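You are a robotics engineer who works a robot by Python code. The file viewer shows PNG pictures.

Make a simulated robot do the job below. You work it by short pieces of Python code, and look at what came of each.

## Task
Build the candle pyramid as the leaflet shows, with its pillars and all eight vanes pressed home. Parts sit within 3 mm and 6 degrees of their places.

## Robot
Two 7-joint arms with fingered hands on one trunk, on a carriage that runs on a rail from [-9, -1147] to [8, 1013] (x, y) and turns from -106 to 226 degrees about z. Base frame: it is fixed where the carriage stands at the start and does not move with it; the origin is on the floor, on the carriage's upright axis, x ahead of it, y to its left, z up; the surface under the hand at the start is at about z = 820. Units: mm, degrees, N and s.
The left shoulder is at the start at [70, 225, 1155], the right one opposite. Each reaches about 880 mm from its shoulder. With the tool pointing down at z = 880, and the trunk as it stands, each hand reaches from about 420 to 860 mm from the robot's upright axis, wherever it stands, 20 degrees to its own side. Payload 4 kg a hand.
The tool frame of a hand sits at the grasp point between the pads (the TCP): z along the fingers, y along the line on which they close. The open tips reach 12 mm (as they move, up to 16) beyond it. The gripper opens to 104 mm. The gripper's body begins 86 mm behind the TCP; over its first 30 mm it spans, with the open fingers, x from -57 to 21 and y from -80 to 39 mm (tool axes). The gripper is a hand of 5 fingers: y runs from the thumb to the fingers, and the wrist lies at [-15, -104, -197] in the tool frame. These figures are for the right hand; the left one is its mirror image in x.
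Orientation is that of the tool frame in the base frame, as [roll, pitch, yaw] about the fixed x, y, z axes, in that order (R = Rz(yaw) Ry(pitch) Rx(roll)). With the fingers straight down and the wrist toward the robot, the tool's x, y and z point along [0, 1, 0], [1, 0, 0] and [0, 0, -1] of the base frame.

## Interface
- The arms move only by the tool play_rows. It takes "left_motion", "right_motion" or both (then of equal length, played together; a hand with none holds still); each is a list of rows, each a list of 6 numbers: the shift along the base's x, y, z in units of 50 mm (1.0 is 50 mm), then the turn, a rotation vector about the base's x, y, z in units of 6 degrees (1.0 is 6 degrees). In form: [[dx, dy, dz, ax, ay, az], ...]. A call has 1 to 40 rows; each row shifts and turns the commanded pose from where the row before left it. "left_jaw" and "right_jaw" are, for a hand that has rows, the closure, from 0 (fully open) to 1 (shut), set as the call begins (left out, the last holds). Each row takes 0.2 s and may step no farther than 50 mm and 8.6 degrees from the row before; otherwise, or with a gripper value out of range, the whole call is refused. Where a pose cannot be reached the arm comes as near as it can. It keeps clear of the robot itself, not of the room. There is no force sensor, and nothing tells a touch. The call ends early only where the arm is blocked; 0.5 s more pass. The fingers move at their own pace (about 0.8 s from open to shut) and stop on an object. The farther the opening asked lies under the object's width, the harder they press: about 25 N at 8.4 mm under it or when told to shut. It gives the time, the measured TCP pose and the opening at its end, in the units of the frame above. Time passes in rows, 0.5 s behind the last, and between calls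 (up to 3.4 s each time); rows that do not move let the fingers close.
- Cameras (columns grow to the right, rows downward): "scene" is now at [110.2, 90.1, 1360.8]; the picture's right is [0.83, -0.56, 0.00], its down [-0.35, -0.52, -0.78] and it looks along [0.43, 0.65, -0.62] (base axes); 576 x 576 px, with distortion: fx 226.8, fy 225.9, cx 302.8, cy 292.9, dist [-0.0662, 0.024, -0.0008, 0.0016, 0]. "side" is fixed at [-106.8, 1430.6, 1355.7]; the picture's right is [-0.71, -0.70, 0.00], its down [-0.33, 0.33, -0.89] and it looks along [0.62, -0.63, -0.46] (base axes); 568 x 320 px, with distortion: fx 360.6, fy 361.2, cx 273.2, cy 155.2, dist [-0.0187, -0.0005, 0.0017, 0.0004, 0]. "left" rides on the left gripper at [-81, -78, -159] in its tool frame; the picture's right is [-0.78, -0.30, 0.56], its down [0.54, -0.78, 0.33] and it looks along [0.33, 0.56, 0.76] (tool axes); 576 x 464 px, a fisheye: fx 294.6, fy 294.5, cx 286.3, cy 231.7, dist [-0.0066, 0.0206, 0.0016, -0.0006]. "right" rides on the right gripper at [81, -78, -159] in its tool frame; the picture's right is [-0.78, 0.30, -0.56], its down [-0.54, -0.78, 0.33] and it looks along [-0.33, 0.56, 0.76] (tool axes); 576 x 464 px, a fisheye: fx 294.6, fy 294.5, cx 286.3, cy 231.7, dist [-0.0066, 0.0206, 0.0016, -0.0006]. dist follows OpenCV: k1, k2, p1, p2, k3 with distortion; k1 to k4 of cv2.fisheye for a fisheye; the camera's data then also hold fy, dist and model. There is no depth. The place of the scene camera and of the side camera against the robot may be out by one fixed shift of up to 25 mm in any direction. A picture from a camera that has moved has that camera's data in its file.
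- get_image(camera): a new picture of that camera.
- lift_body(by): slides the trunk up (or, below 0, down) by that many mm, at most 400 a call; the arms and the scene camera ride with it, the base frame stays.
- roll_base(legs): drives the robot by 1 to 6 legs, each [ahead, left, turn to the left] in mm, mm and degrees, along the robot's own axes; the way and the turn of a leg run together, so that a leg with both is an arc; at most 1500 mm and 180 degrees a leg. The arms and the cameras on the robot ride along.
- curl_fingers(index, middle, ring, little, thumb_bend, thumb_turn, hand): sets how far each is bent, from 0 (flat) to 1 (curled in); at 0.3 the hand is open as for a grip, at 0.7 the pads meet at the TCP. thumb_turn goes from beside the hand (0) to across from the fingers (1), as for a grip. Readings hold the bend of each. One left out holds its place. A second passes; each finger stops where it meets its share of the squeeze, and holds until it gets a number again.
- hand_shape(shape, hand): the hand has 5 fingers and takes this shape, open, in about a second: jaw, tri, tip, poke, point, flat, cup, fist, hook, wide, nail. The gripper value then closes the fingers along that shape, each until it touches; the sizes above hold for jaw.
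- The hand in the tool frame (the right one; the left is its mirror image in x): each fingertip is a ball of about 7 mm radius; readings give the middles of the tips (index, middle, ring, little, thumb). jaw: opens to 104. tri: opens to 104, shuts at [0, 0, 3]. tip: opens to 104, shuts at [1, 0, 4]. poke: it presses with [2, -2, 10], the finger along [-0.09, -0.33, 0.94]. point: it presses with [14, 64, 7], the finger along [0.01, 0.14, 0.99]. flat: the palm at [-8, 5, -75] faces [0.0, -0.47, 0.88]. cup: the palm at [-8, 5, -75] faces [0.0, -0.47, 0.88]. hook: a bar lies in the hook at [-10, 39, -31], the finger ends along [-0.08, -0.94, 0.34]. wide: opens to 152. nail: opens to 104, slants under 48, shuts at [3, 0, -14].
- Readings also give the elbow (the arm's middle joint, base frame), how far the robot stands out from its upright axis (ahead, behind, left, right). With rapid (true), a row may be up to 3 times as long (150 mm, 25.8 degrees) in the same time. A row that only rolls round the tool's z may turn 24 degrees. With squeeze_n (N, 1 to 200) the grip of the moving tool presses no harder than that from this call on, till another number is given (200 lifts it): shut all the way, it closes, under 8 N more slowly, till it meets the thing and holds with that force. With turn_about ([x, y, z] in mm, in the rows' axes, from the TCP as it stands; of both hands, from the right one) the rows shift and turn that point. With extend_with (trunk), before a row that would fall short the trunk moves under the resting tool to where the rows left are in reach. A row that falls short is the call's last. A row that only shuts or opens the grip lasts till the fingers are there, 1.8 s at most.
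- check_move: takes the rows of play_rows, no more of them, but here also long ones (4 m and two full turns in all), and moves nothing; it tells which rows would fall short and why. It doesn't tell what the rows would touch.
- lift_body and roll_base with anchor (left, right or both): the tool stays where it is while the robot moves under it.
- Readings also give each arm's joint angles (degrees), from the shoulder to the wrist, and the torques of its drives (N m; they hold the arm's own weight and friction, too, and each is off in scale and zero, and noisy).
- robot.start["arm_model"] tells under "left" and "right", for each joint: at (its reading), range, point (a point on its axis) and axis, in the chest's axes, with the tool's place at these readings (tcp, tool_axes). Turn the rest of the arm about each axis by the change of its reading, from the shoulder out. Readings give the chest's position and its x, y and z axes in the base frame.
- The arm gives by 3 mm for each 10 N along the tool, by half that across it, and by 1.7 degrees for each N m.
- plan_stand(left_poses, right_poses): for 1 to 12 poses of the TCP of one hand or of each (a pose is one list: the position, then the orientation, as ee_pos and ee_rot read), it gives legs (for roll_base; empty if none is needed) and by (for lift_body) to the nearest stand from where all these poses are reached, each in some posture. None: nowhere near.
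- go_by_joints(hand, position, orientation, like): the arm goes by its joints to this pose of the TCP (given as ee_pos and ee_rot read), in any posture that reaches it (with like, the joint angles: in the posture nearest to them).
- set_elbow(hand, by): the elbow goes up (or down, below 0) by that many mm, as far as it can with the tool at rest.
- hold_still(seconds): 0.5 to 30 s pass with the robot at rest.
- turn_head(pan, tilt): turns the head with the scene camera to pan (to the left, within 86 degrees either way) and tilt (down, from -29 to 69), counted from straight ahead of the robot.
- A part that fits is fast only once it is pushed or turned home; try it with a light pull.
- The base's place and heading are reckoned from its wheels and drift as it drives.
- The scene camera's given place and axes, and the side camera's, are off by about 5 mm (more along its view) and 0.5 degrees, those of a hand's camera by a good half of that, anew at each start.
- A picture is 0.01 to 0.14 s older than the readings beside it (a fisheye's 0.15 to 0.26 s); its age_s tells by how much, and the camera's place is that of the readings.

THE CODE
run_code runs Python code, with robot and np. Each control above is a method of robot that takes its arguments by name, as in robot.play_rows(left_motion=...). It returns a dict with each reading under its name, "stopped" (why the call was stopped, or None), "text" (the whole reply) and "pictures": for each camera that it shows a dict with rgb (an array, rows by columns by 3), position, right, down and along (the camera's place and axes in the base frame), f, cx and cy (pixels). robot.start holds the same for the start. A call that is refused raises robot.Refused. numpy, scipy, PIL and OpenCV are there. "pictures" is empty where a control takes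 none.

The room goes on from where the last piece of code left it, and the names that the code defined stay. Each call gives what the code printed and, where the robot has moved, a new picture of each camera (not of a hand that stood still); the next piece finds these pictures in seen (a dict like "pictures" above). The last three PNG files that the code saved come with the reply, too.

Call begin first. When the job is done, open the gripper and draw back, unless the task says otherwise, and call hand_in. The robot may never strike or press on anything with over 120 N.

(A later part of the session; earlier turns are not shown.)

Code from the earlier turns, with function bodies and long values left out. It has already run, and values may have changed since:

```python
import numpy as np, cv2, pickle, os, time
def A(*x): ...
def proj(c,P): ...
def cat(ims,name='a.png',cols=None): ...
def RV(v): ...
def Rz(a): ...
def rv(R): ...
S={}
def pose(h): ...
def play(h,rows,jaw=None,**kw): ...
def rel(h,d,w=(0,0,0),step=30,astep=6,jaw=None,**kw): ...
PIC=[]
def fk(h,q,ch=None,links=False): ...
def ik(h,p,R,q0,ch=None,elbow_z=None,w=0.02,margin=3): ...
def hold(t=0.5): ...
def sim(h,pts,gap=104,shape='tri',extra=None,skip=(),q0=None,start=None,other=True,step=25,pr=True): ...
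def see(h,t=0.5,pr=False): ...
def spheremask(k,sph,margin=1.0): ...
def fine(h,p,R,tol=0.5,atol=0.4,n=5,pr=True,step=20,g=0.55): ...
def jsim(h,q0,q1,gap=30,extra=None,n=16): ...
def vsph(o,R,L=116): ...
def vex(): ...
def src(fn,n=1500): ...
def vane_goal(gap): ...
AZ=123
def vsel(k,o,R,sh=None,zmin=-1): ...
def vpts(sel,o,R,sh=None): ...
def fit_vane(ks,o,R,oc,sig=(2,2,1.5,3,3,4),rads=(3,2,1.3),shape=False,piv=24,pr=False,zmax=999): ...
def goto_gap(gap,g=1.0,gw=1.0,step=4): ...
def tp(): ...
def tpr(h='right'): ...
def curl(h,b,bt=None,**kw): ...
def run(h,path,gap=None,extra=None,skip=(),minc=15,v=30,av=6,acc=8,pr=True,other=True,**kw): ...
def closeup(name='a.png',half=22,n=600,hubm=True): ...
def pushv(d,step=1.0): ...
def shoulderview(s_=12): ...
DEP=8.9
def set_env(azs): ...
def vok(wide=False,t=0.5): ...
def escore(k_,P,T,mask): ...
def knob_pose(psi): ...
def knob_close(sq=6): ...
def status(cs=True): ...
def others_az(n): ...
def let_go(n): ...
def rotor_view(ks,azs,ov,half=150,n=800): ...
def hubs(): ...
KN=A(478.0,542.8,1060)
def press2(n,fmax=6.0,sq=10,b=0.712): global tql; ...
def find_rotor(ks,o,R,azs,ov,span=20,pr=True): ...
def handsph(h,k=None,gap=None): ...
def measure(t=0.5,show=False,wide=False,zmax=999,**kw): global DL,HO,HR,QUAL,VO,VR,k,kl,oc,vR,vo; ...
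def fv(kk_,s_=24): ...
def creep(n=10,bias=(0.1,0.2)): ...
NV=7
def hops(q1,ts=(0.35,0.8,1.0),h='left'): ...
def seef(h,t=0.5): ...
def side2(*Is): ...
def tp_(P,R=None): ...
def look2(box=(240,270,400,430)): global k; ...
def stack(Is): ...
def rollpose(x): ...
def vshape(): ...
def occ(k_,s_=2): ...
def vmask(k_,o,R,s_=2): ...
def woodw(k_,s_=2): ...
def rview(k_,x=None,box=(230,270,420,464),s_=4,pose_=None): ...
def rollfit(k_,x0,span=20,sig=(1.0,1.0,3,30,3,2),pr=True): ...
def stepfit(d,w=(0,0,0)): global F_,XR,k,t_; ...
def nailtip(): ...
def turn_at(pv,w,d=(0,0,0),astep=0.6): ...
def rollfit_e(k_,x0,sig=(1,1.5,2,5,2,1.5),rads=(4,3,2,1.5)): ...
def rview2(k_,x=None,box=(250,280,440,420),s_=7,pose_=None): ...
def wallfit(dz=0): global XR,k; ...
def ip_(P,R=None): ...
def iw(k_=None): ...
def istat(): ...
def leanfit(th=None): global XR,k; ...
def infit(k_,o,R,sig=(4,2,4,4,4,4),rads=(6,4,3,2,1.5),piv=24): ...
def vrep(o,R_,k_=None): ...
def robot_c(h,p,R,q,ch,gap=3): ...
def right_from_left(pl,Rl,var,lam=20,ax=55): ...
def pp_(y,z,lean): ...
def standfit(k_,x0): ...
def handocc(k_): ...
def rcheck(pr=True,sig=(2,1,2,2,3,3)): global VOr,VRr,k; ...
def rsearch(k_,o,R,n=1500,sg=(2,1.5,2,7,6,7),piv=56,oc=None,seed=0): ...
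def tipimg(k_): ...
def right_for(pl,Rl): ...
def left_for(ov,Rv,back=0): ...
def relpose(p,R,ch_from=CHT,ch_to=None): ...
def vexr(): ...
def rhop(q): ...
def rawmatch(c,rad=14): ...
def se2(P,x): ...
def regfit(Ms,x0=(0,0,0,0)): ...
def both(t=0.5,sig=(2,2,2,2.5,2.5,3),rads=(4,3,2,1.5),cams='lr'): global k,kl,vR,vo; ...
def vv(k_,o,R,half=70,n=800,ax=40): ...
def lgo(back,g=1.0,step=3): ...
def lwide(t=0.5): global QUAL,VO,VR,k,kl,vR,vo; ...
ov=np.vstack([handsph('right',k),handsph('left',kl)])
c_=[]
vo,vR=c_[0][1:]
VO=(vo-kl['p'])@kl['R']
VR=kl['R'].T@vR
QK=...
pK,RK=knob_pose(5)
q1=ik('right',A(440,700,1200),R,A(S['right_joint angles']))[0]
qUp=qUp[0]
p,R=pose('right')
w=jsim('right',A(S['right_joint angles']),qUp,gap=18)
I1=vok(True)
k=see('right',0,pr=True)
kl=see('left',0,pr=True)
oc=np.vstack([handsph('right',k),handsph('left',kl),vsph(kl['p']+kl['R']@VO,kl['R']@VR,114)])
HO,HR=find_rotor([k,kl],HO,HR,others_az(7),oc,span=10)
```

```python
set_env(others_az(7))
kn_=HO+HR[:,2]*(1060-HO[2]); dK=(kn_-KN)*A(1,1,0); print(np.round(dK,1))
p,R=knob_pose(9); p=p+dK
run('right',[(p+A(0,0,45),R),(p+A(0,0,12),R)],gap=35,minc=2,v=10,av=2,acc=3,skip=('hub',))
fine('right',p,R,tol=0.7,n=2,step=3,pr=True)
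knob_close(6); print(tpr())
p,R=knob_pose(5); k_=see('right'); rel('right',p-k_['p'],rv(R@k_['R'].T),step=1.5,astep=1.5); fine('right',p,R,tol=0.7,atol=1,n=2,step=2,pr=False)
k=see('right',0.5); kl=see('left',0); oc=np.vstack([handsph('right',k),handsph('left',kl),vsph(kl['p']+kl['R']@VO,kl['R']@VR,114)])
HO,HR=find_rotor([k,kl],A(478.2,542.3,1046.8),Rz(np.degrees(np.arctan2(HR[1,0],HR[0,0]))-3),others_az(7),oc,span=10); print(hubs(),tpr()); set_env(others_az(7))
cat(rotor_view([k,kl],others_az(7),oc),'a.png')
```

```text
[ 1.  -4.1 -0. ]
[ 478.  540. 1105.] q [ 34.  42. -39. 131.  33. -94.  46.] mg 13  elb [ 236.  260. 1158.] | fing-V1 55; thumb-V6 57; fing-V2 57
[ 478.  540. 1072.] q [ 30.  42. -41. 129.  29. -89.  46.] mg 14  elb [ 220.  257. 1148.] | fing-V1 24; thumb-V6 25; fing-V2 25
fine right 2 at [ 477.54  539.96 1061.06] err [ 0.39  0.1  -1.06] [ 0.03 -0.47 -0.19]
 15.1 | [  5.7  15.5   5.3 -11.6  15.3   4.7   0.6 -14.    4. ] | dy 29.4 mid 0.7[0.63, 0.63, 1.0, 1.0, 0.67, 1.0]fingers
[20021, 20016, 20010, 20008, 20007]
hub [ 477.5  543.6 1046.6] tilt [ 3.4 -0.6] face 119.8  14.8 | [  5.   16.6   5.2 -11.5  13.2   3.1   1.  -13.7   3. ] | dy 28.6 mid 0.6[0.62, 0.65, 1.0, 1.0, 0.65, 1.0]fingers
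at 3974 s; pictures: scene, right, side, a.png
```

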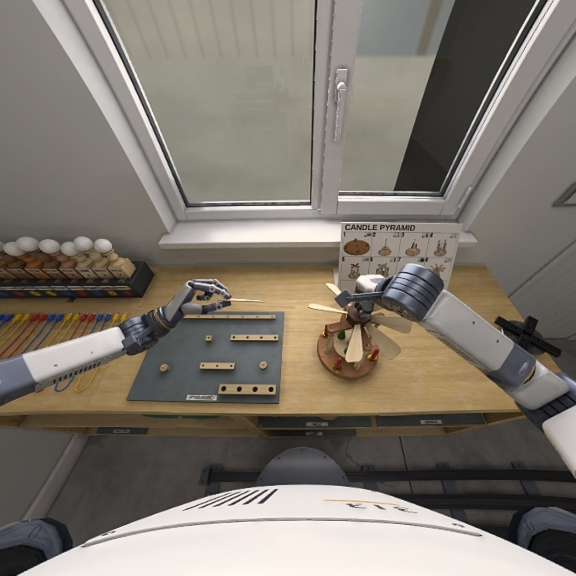

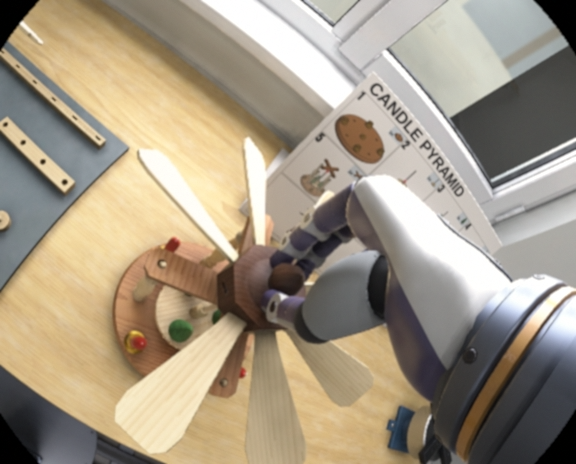

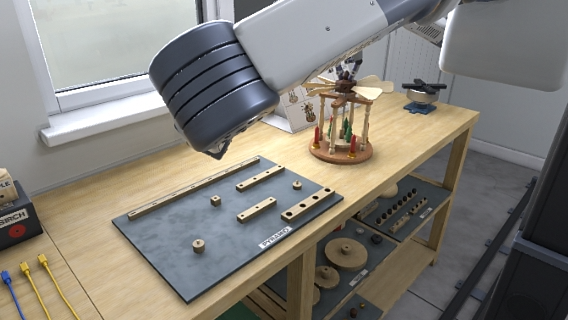

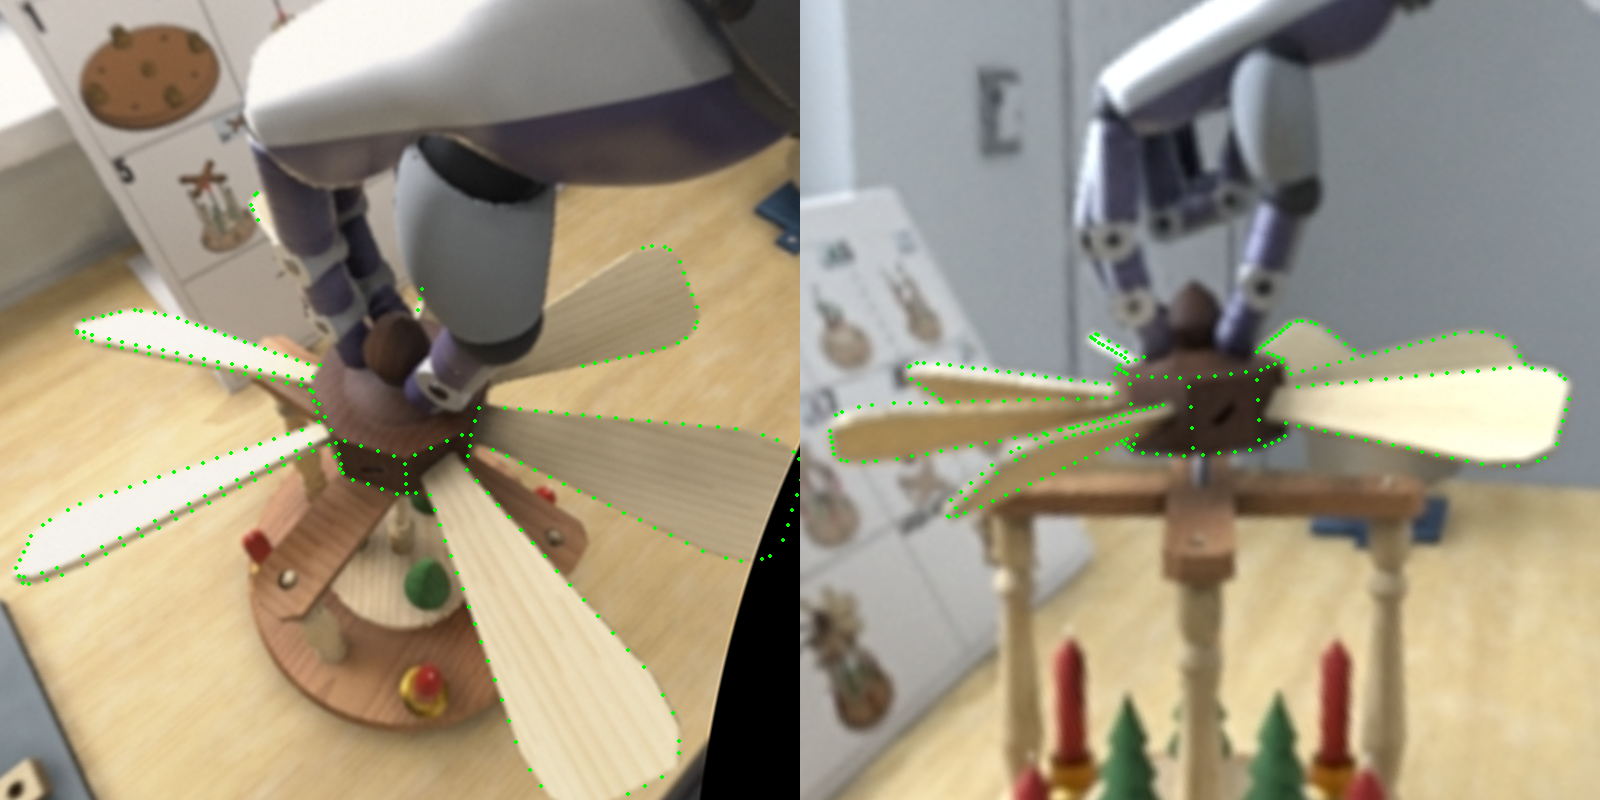

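```python
pg,Rg=vane_goal(80)
run('left',[(A(440,850,1110),RV(rv(Rg@pose('left')[1].T)*0.5)@pose('left')[1]),(pg+A(0,0,35),Rg)],gap=2,extra=vex(),minc=12,v=12,av=2.5,acc=3); I1=vok(True)
run('left',[vane_goal(65),vane_goal(20)],gap=2,extra=vex(),minc=8,v=10,av=2.5,acc=3)
e,w=measure(wide=True); print(QUAL,hubs()); closeup(); cat([I1],'b.png'); src('closeup'); src('fv')
```

```text
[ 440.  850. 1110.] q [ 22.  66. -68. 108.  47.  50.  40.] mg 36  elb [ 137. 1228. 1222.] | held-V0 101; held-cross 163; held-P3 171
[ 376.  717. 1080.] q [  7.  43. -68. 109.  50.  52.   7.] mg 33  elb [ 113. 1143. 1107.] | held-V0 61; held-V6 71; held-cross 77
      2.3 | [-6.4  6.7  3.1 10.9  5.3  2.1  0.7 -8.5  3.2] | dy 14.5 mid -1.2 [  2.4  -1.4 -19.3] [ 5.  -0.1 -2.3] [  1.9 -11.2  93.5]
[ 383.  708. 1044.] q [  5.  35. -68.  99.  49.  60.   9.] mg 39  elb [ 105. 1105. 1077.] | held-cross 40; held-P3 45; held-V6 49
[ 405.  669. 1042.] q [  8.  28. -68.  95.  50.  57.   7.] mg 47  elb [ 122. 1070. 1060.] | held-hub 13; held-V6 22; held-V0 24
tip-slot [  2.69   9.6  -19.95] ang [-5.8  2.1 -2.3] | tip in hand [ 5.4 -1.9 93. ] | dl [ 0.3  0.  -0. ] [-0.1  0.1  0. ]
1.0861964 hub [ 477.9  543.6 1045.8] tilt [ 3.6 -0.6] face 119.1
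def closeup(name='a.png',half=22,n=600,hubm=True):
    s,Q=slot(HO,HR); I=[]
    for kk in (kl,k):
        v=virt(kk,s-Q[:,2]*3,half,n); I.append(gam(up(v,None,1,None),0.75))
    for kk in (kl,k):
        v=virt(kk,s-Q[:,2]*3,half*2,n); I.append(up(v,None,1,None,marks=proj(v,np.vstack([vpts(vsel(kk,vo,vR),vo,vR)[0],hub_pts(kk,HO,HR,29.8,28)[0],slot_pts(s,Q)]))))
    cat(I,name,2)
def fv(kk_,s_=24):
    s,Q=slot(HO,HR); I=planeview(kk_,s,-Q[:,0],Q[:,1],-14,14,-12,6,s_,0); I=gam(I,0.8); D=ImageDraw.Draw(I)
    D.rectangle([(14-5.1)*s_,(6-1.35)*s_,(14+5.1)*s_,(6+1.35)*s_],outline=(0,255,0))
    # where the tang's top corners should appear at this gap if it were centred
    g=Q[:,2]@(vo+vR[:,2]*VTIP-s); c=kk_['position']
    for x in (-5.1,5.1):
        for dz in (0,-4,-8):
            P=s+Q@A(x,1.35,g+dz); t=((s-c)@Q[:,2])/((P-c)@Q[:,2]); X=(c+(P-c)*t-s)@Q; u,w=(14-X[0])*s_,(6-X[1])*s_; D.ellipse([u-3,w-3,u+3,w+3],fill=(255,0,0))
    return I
at 3982 s; pictures: scene, left, side, a.png, b.png
```

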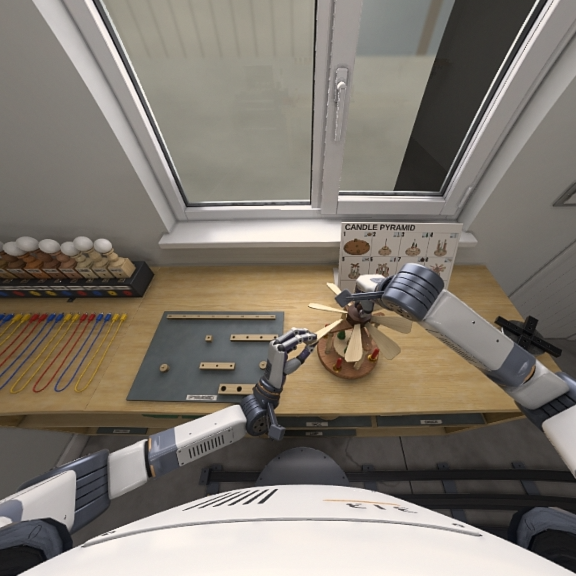

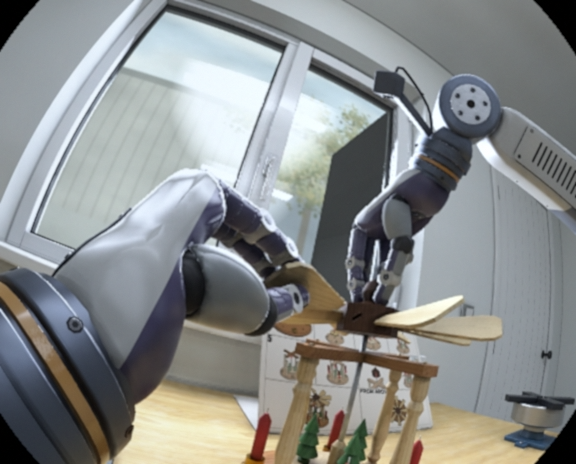

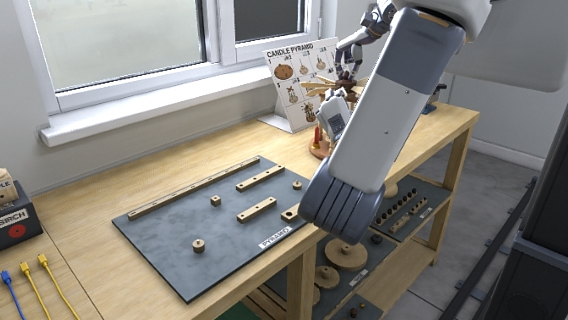

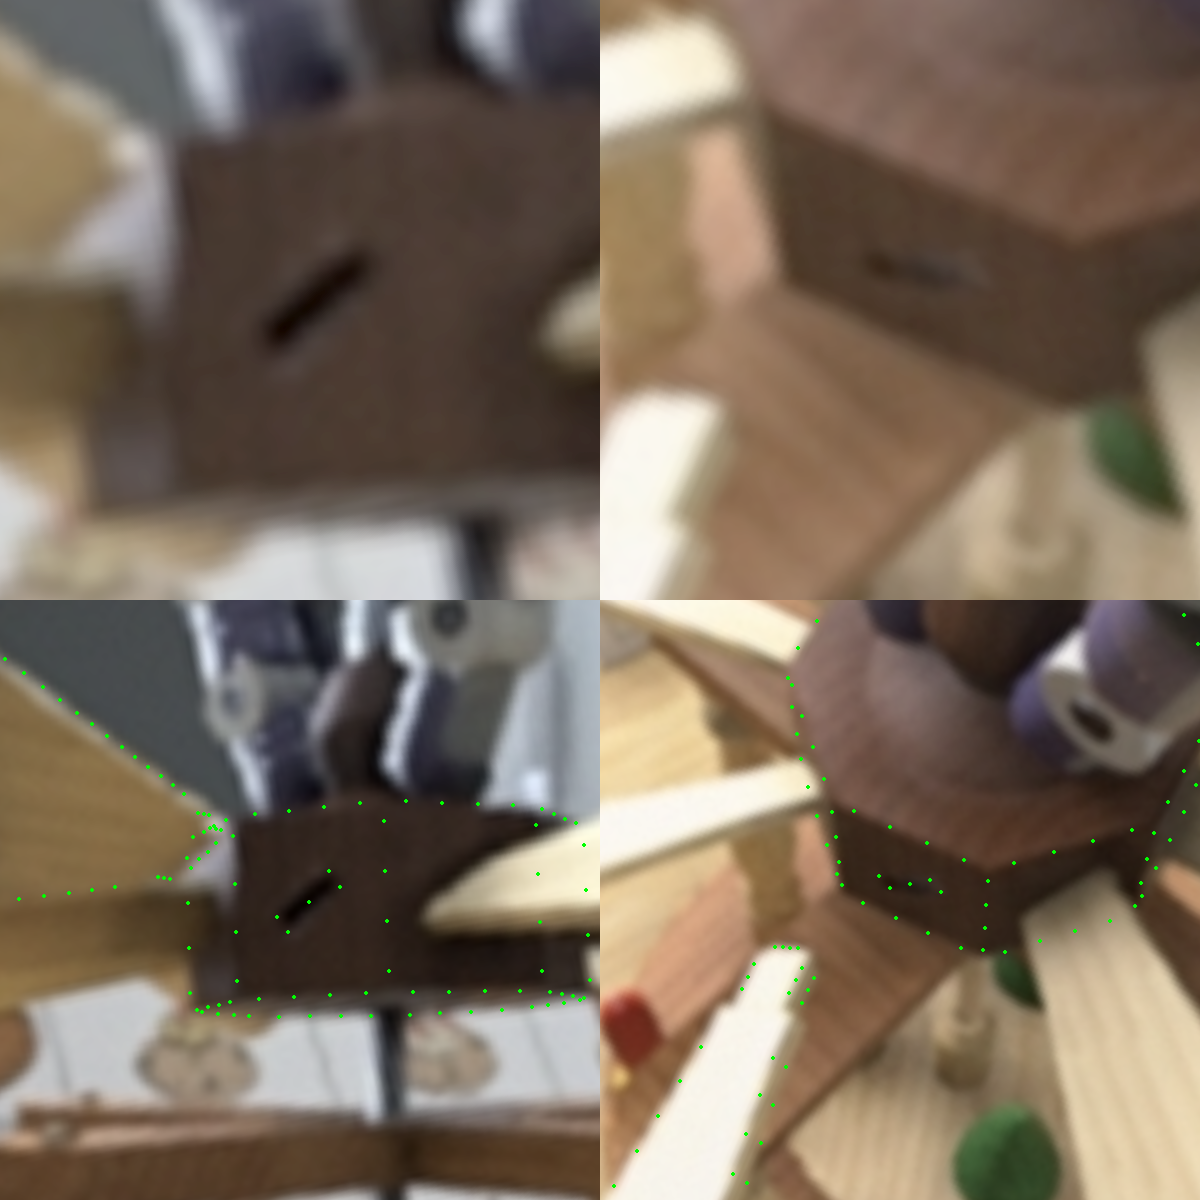

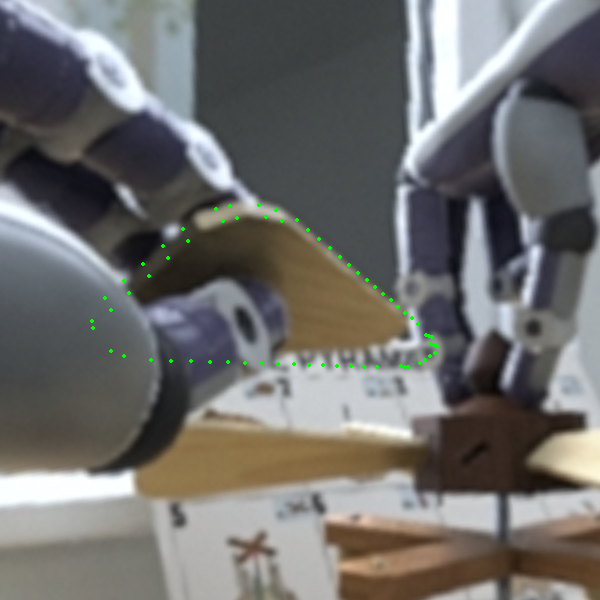

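```python
goto_gap(16); e,w=measure(); goto_gap(12); e,w=measure(); goto_gap(6,0.8,0.5); e,w=measure(); print(hubs(),tp())
closeup(); cat([fv(kl),fv(k)],'b.png')
```

```text
tip-slot [ -0.05  -0.03 -16.84] ang [ 0.1  0.  -0.3] | tip in hand [ 5.9 -2.1 93.3] | dl [ 0.2 -0.3  0.1] [-0.1  0.1  0.1]
tip-slot [ -0.34   0.72 -11.53] ang [-0.1 -0.2  0.2] | tip in hand [ 5.8 -2.1 93.3] | dl [ 0.3 -0.   0.1] [0.  0.  0.1]
tip-slot [-0.29 -0.05 -5.6 ] ang [ 0.1 -0.   0.2] | tip in hand [ 5.6 -2.2 93.3] | dl [ 0.1 -0.3  0.2] [-0.  -0.   0.1]
hub [ 477.7  543.7 1046.5] tilt [ 3.6 -0.7] face 119.0   2.3 | [-6.4  6.7  3.1 10.9  5.3  2.1  0.7 -8.5  3.2] | dy 14.5 mid -1.2
at 3987 s; pictures: scene, left, side, a.png, b.png
```

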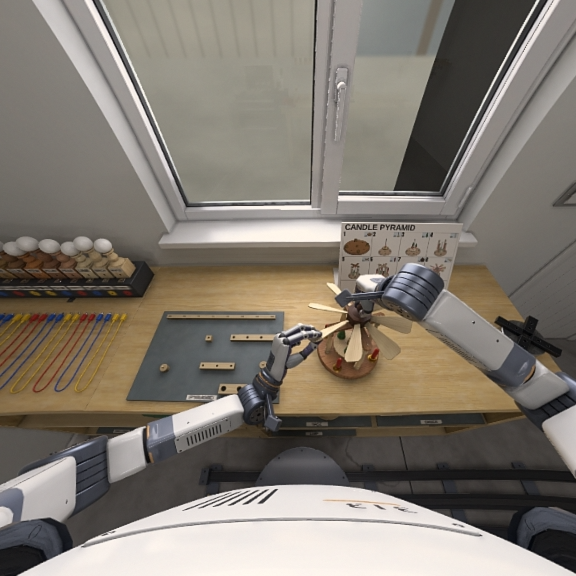

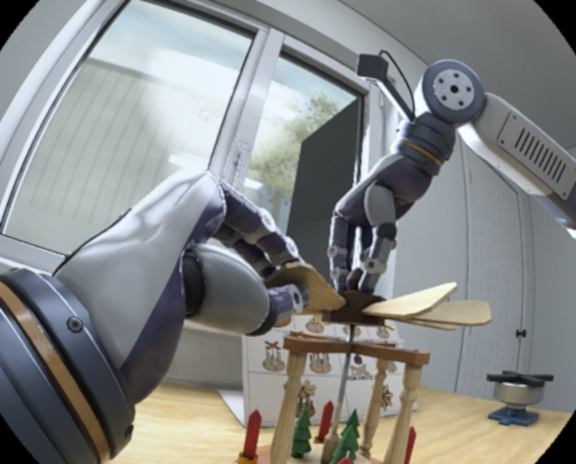

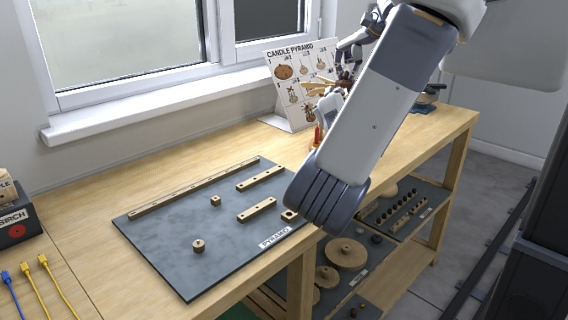

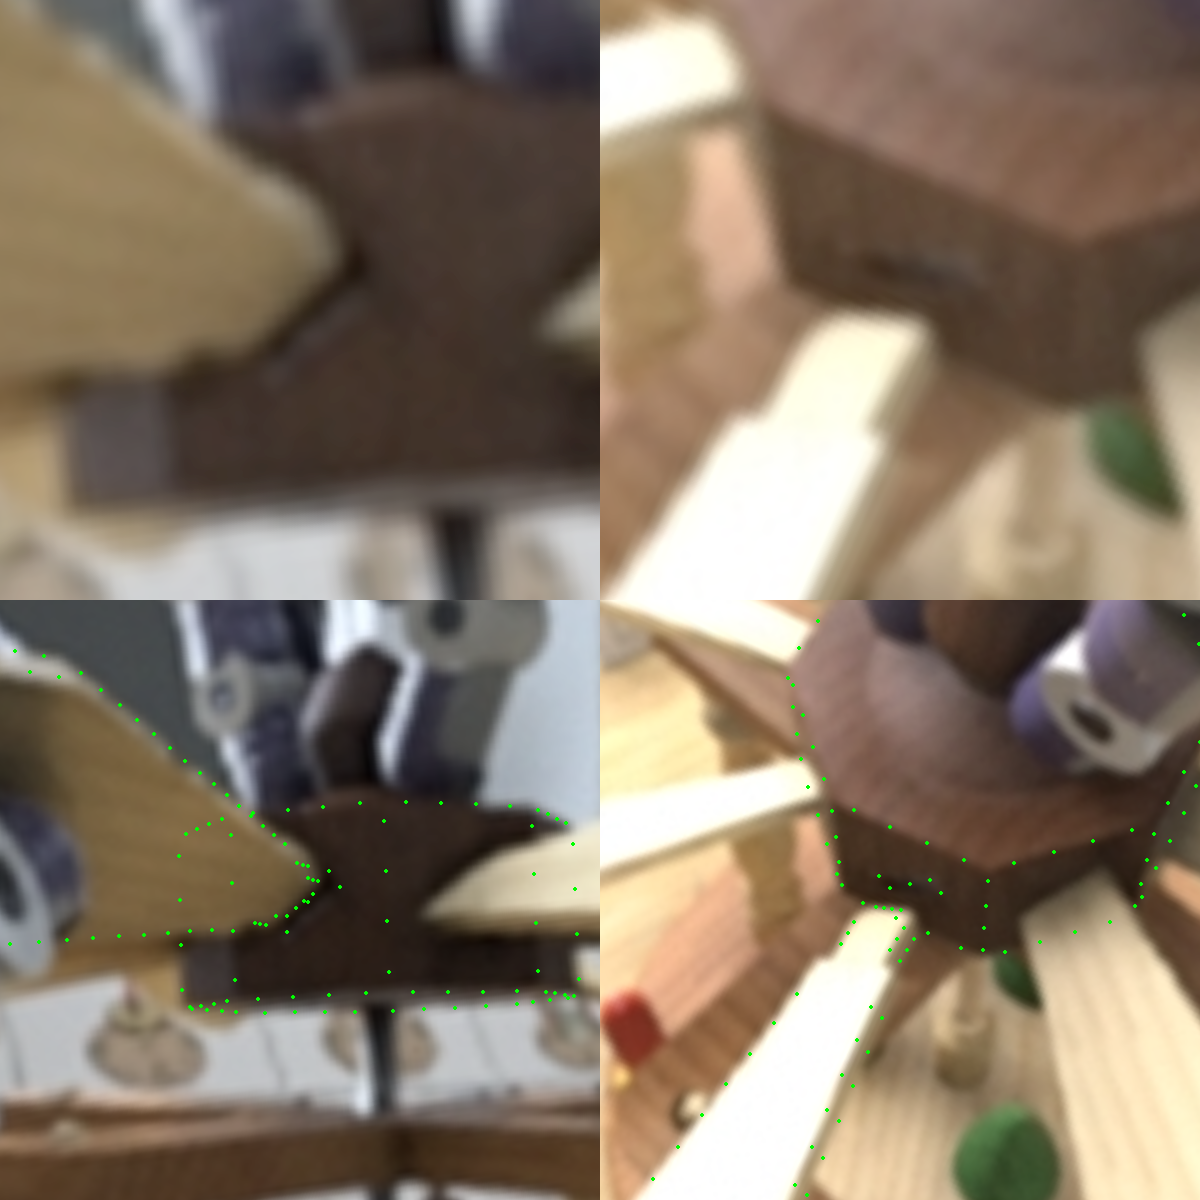

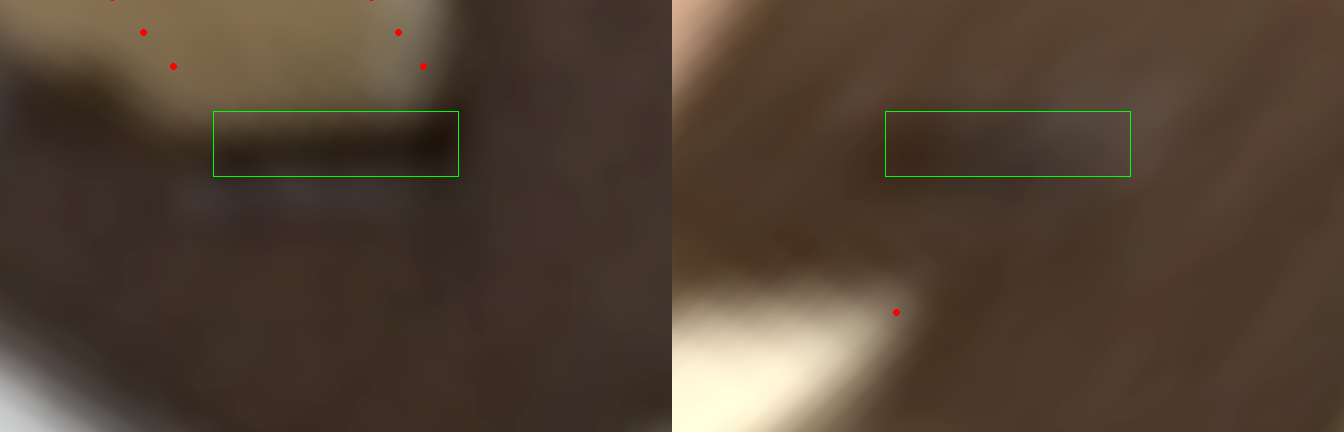

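```python
tql=A(S['left_joint torques']); tqr=A(S['right_joint torques'])
ok=creep(n=12); print(ok,hubs(),tp()); closeup(); cat([shoulderview()],'b.png')
```

```text
tip-slot [ 0.42  0.19 -4.99] ang [ 0.1 -0.1  0.1] | tip in hand [ 5.6 -2.2 93.1] | dl [ 0.3 -0.2  0.1] [0.  0.  0.1]
tip-slot [ 0.76  0.33 -3.81] ang [-0.  -0.  -0.1] | tip in hand [ 5.7 -2.1 93.1] | dl [ 0.2 -0.2  0.2] [-0.   0.1  0.2]
tip-slot [ 0.28 -0.17 -2.89] ang [0.  0.  0.1] | tip in hand [ 5.8 -2.3 93. ] | dl [ 0.4 -0.   0.1] [-0.  -0.   0.1]
tip-slot [ 0.27  0.21 -1.72] ang [ 0.1  0.1 -0.1] | tip in hand [ 5.9 -2.1 93.4] | dl [ 0.1 -0.3  0.2] [0.  0.1 0.1]
tip-slot [-0.28  0.17 -0.09] ang [ 0.1  0.1 -0.1] | tip in hand [ 5.9 -2.1 93.3] | dl [ 0.1 -0.1  0.2] [-0.   0.1  0.1]
tip-slot [-0.58  0.64  1.93] ang [-0.1 -0.2 -0.4] | tip in hand [ 5.4 -1.8 93.4] | dl [0.1 0.  0.2] [-0.1  0.   0.2]
tip-slot [-0.11  0.28  3.17] ang [-0.2 -0.3 -0.2] | tip in hand [ 5.2 -1.7 93.1] | dl [ 0.2 -0.   0.2] [-0.1  0.1  0.1]
True hub [ 477.8  543.7 1046.2] tilt [ 3.6 -0.7] face 118.9   2.3 | [-6.4  6.7  3.1 10.9  5.3  2.1  0.7 -8.5  3.2] | dy 14.5 mid -1.2
at 3994 s; pictures: scene, left, side, a.png, b.png
```

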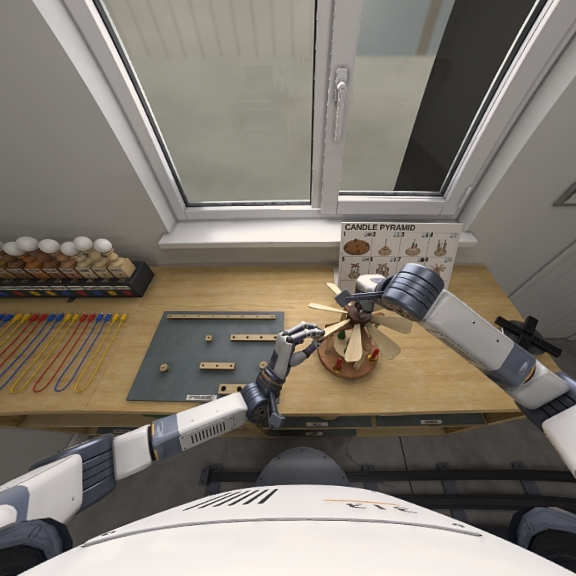

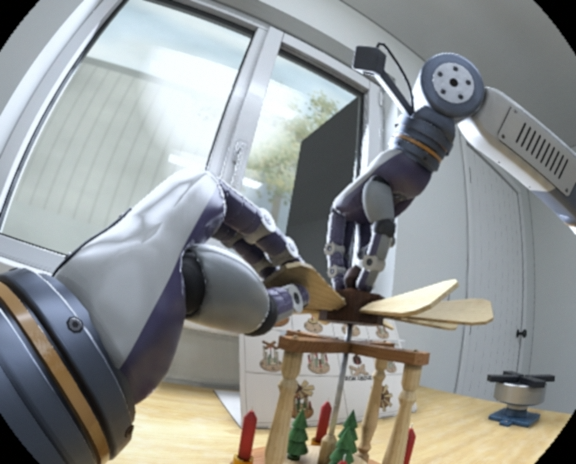

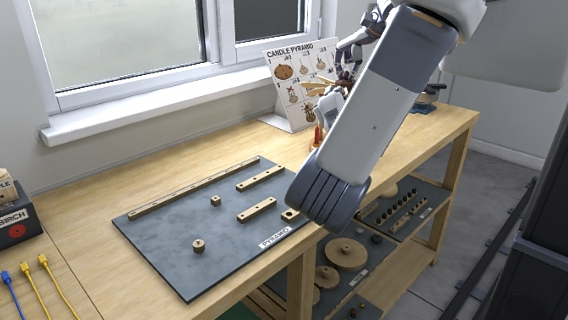

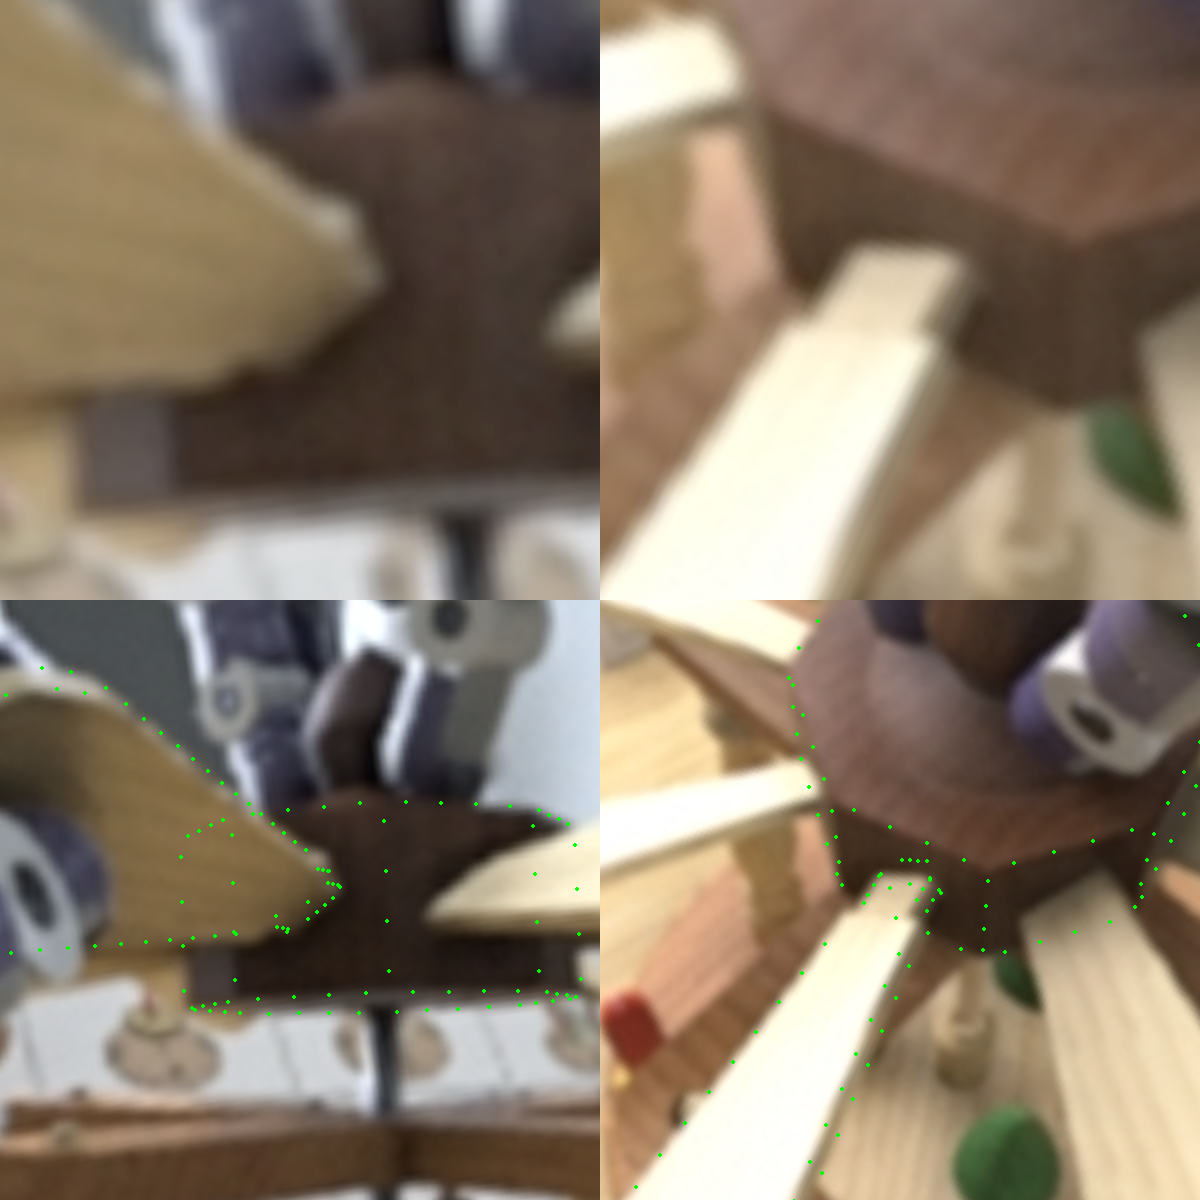

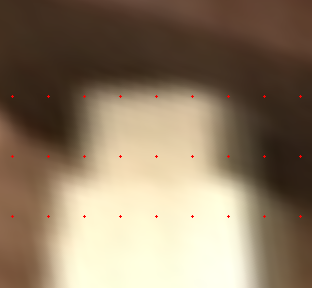

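```python
pushv(2.7,1.4); e,w,f=status(False); I=[shoulderview()]
pushv(8.6-e[2],1.4); e,w,f=status(False); I.append(shoulderview()); cat(I,'b.png'); closeup(); print(hubs(),tp(),DEP)
```

```text
tip-slot [ 0.08 -0.12  6.19] ang [-0.1 -0.6 -0.1] | tip in hand [ 4.7 -1.9 93.4] | dl [ 0.2 -0.   0.2] [-0.1  0.1  0.1]
      FL [0.3 0.6 1.3] cross  dy 14.5
tip-slot [-0.18 -0.06  8.46] ang [-0.1 -0.6 -0.1] | tip in hand [ 4.8 -1.6 93.8] | dl [ 0.2 -0.1  0.1] [0.  0.1 0.1]
      FL [0.3 0.8 1.1] cross  dy 14.5
hub [ 477.7  543.7 1046.3] tilt [ 3.6 -0.7] face 118.9   2.3 | [-6.4  6.7  3.1 10.9  5.3  2.1  0.7 -8.5  3.2] | dy 14.5 mid -1.2 8.9
at 3996 s; pictures: scene, left, side, b.png, a.png
```

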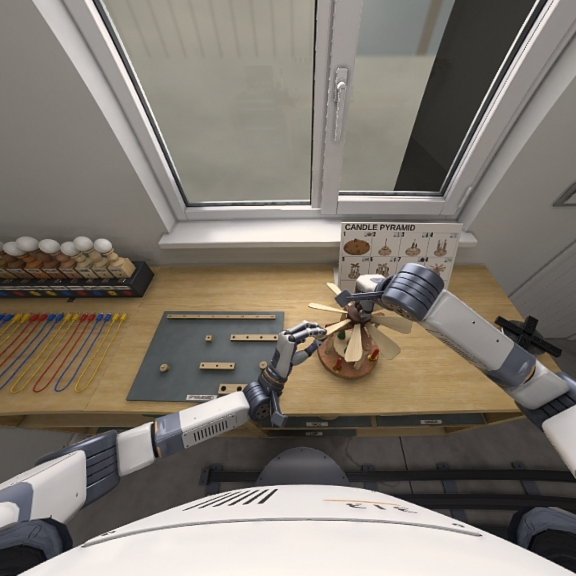

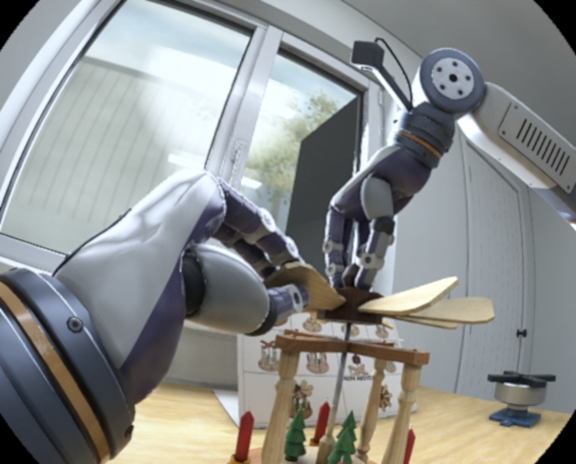

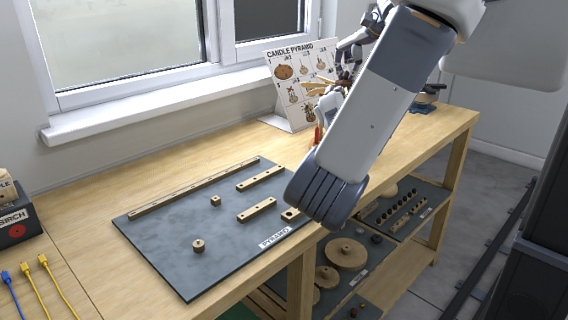

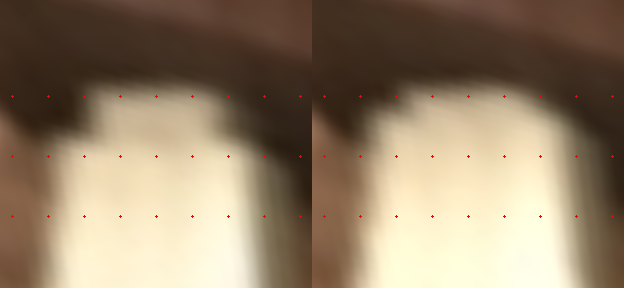

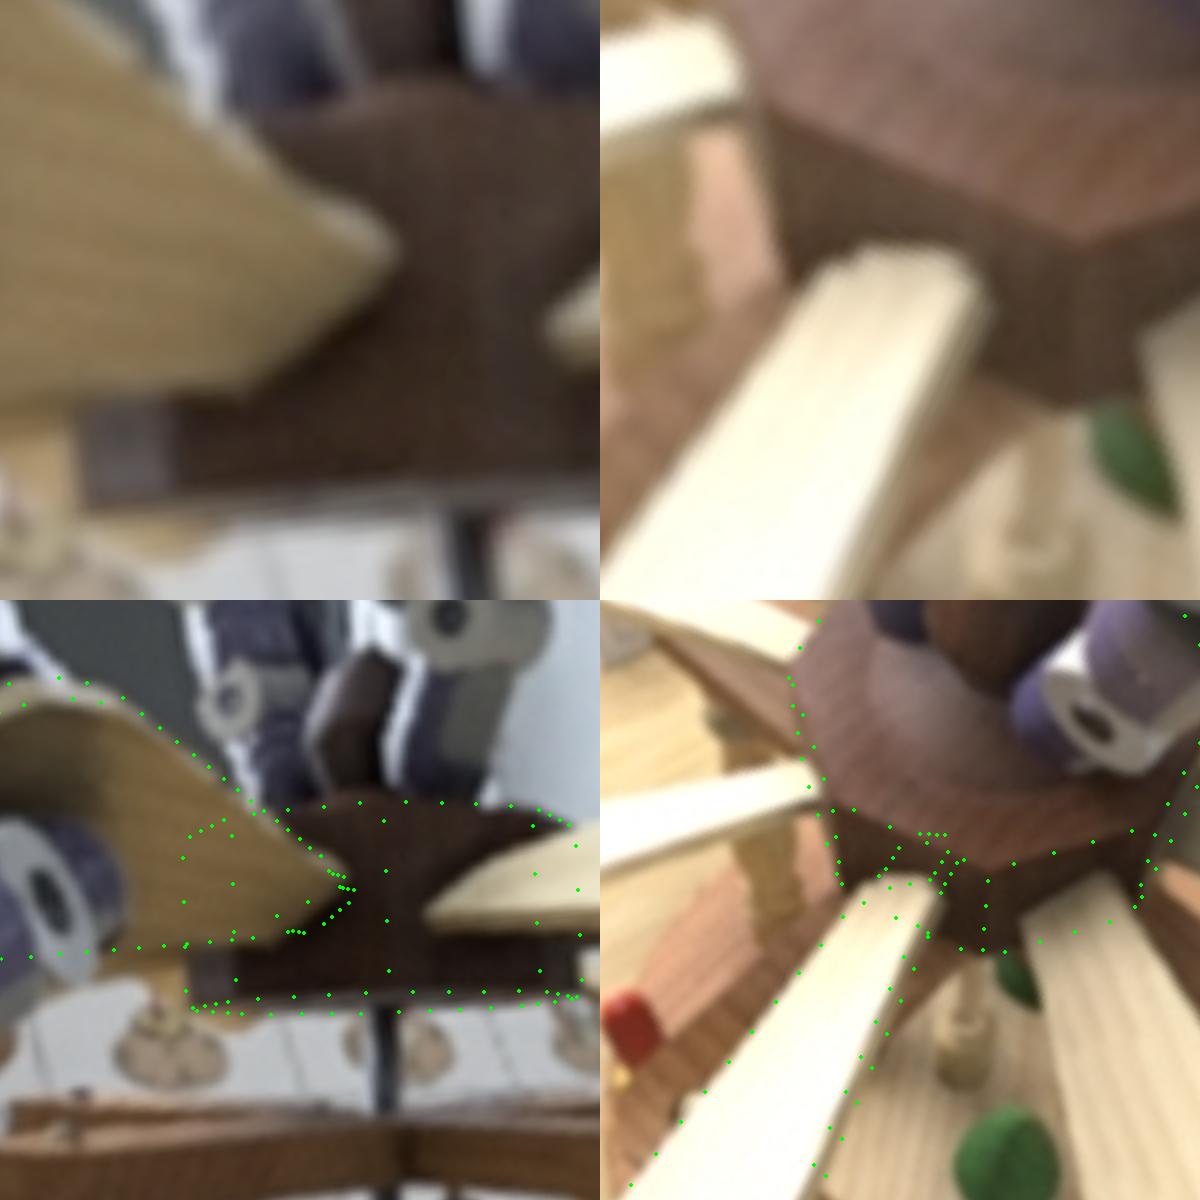

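```python
ok=press2(7,sq=10); print(ok); closeup()
```

```text
shoulder [-0.3 -0.2  0.5] ang [-0.2  1.  -1.9] in hand z -19.0 F 0.7 | hub [ 477.8  543.8 1046. ] tilt [ 3.7 -0.7] face 116.9
  0.6 | [-4.1  6.2  3.7  9.5  5.1  3.3  0.4 -8.5  2.5] | dy 14.2 mid -1.4
shoulder [0.  0.4 0.3] ang [-0.9  1.4 -2.7] in hand z -20.9 F 1.0 | hub [ 477.8  543.8 1045.9] tilt [ 3.6 -0.7] face 116.9
shoulder [-0.1 -0.2  0.8] ang [0.2 0.2 1.7] in hand z -20.4 F 3.8 | hub [ 477.6  543.3 1046.2] tilt [ 3.6 -0.6] face 118.6
shoulder [-0.2  0.2  1.1] ang [-0.1  0.1  1.2] in hand z -20.9 F 4.3 | hub [ 478.8  543.1 1046.1] tilt [ 3.7 -0.2] face 119.1
shoulder [-0.1  0.1  1.2] ang [-0.1  0.1  1.2] in hand z -21.4 F 6.2 | hub [ 479.5  542.4 1045.9] tilt [ 3.7 -0.1] face 119.6
unload   0.5 | [-4.1  6.2  3.7  9.5  5.1  3.3  0.4 -8.5  2.5] | dy 14.2 mid -1.4
shoulder [ 0.  -0.   0.8] ang [-0.1  0.1  1.6] in hand z -21.1 F 2.5 | hub [ 478.5  543.7 1045.9] tilt [ 3.9 -0.5] face 119.1
shoulder [-0.   0.   0.9] ang [-0.1  0.1  1.4] in hand z -21.2 F 1.9 | hub [ 478.4  543.8 1045.9] tilt [ 3.9 -0.4] face 119.2
shoulder [-0.1  0.1  1. ] ang [-0.   0.1  1.3] in hand z -20.3 F -1.1 | hub [ 477.9  544.3 1046.2] tilt [ 3.8 -0.4] face 119.0
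shoulder [-0.1  0.2  1. ] ang [0.1 0.2 1.2] in hand z -19.4 F -2.9 | hub [ 477.9  544.1 1046. ] tilt [ 3.8 -0.5] face 118.7
max push 6.2, pull -2.9, off 1.0   0.7 | [-4.1  6.2  3.7  9.5  5.1  3.3 -0.3 -9.5  3.6] | dy 15.2 mid -1.9
True
at 4010 s; pictures: scene, side, b.png, a.png
```

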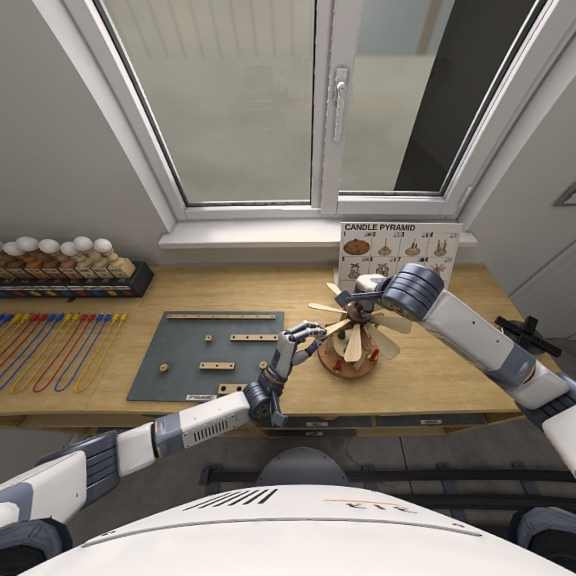

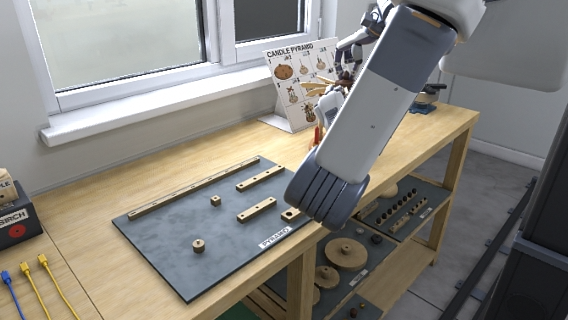

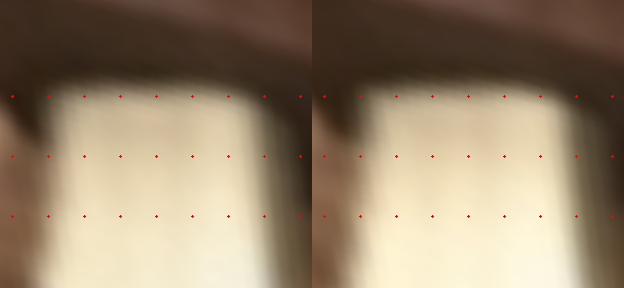

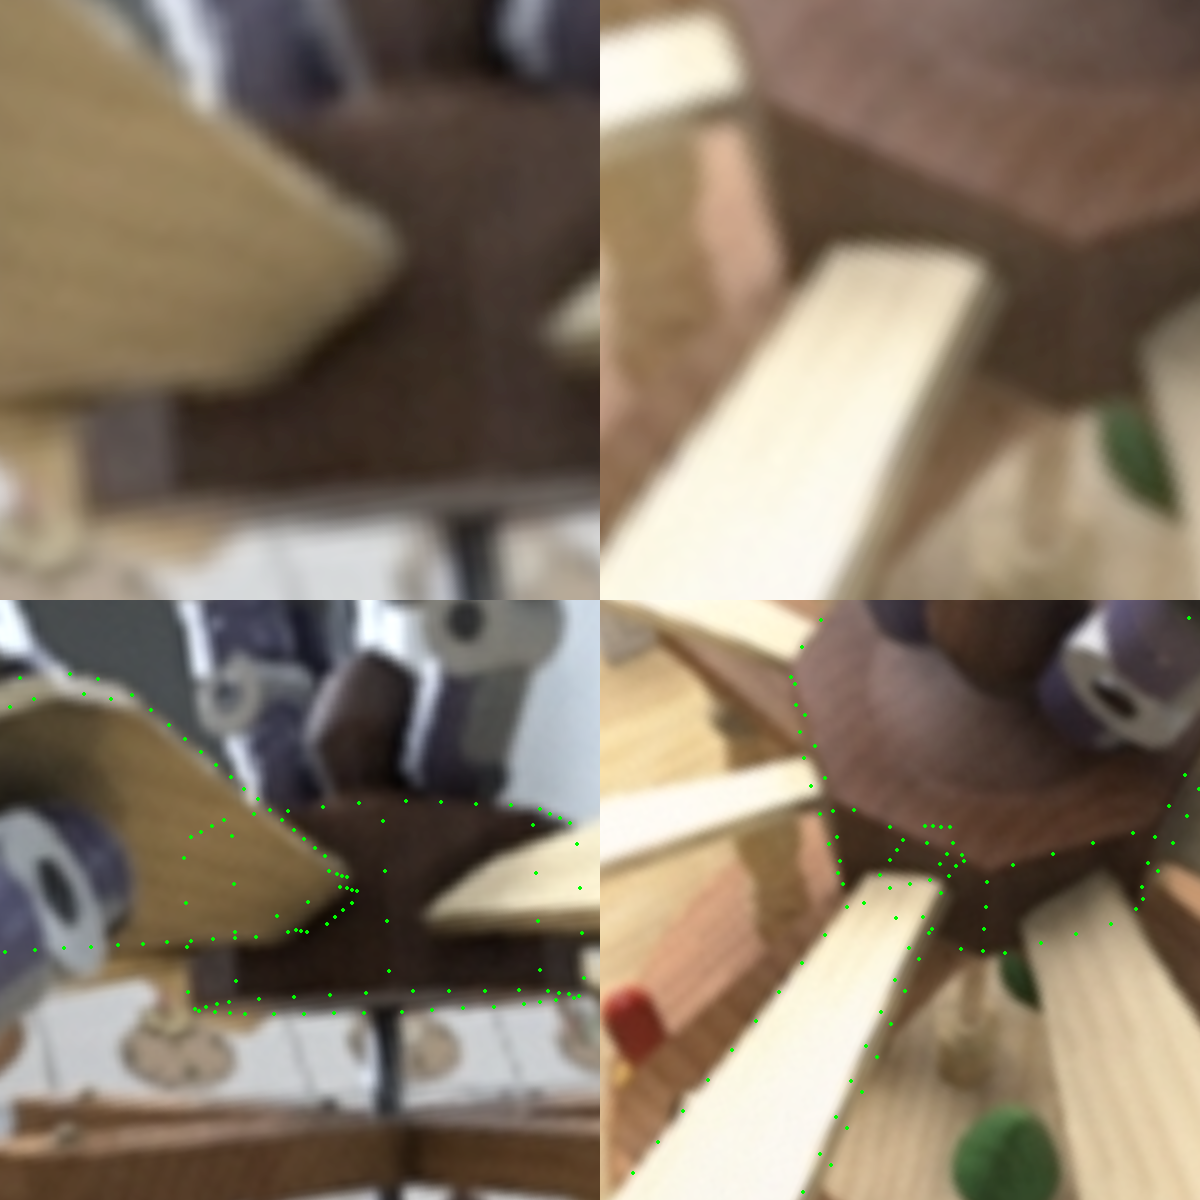

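```python
pushv(1.5); hold(0.5)
r_,ims=let_go(7); cat(ims,'a.png'); cat([shoulderview()],'b.png')
```

```text
shoulder [ 0.1 -0.2  0. ] ang [0.1 0.2 1.7] in hand z 25.5 F -1.1 | hub [ 478.3  543.8 1045.9] tilt [ 4.  -0.7] face 119.3
at 4015 s; pictures: scene, left, side, a.png, b.png
```

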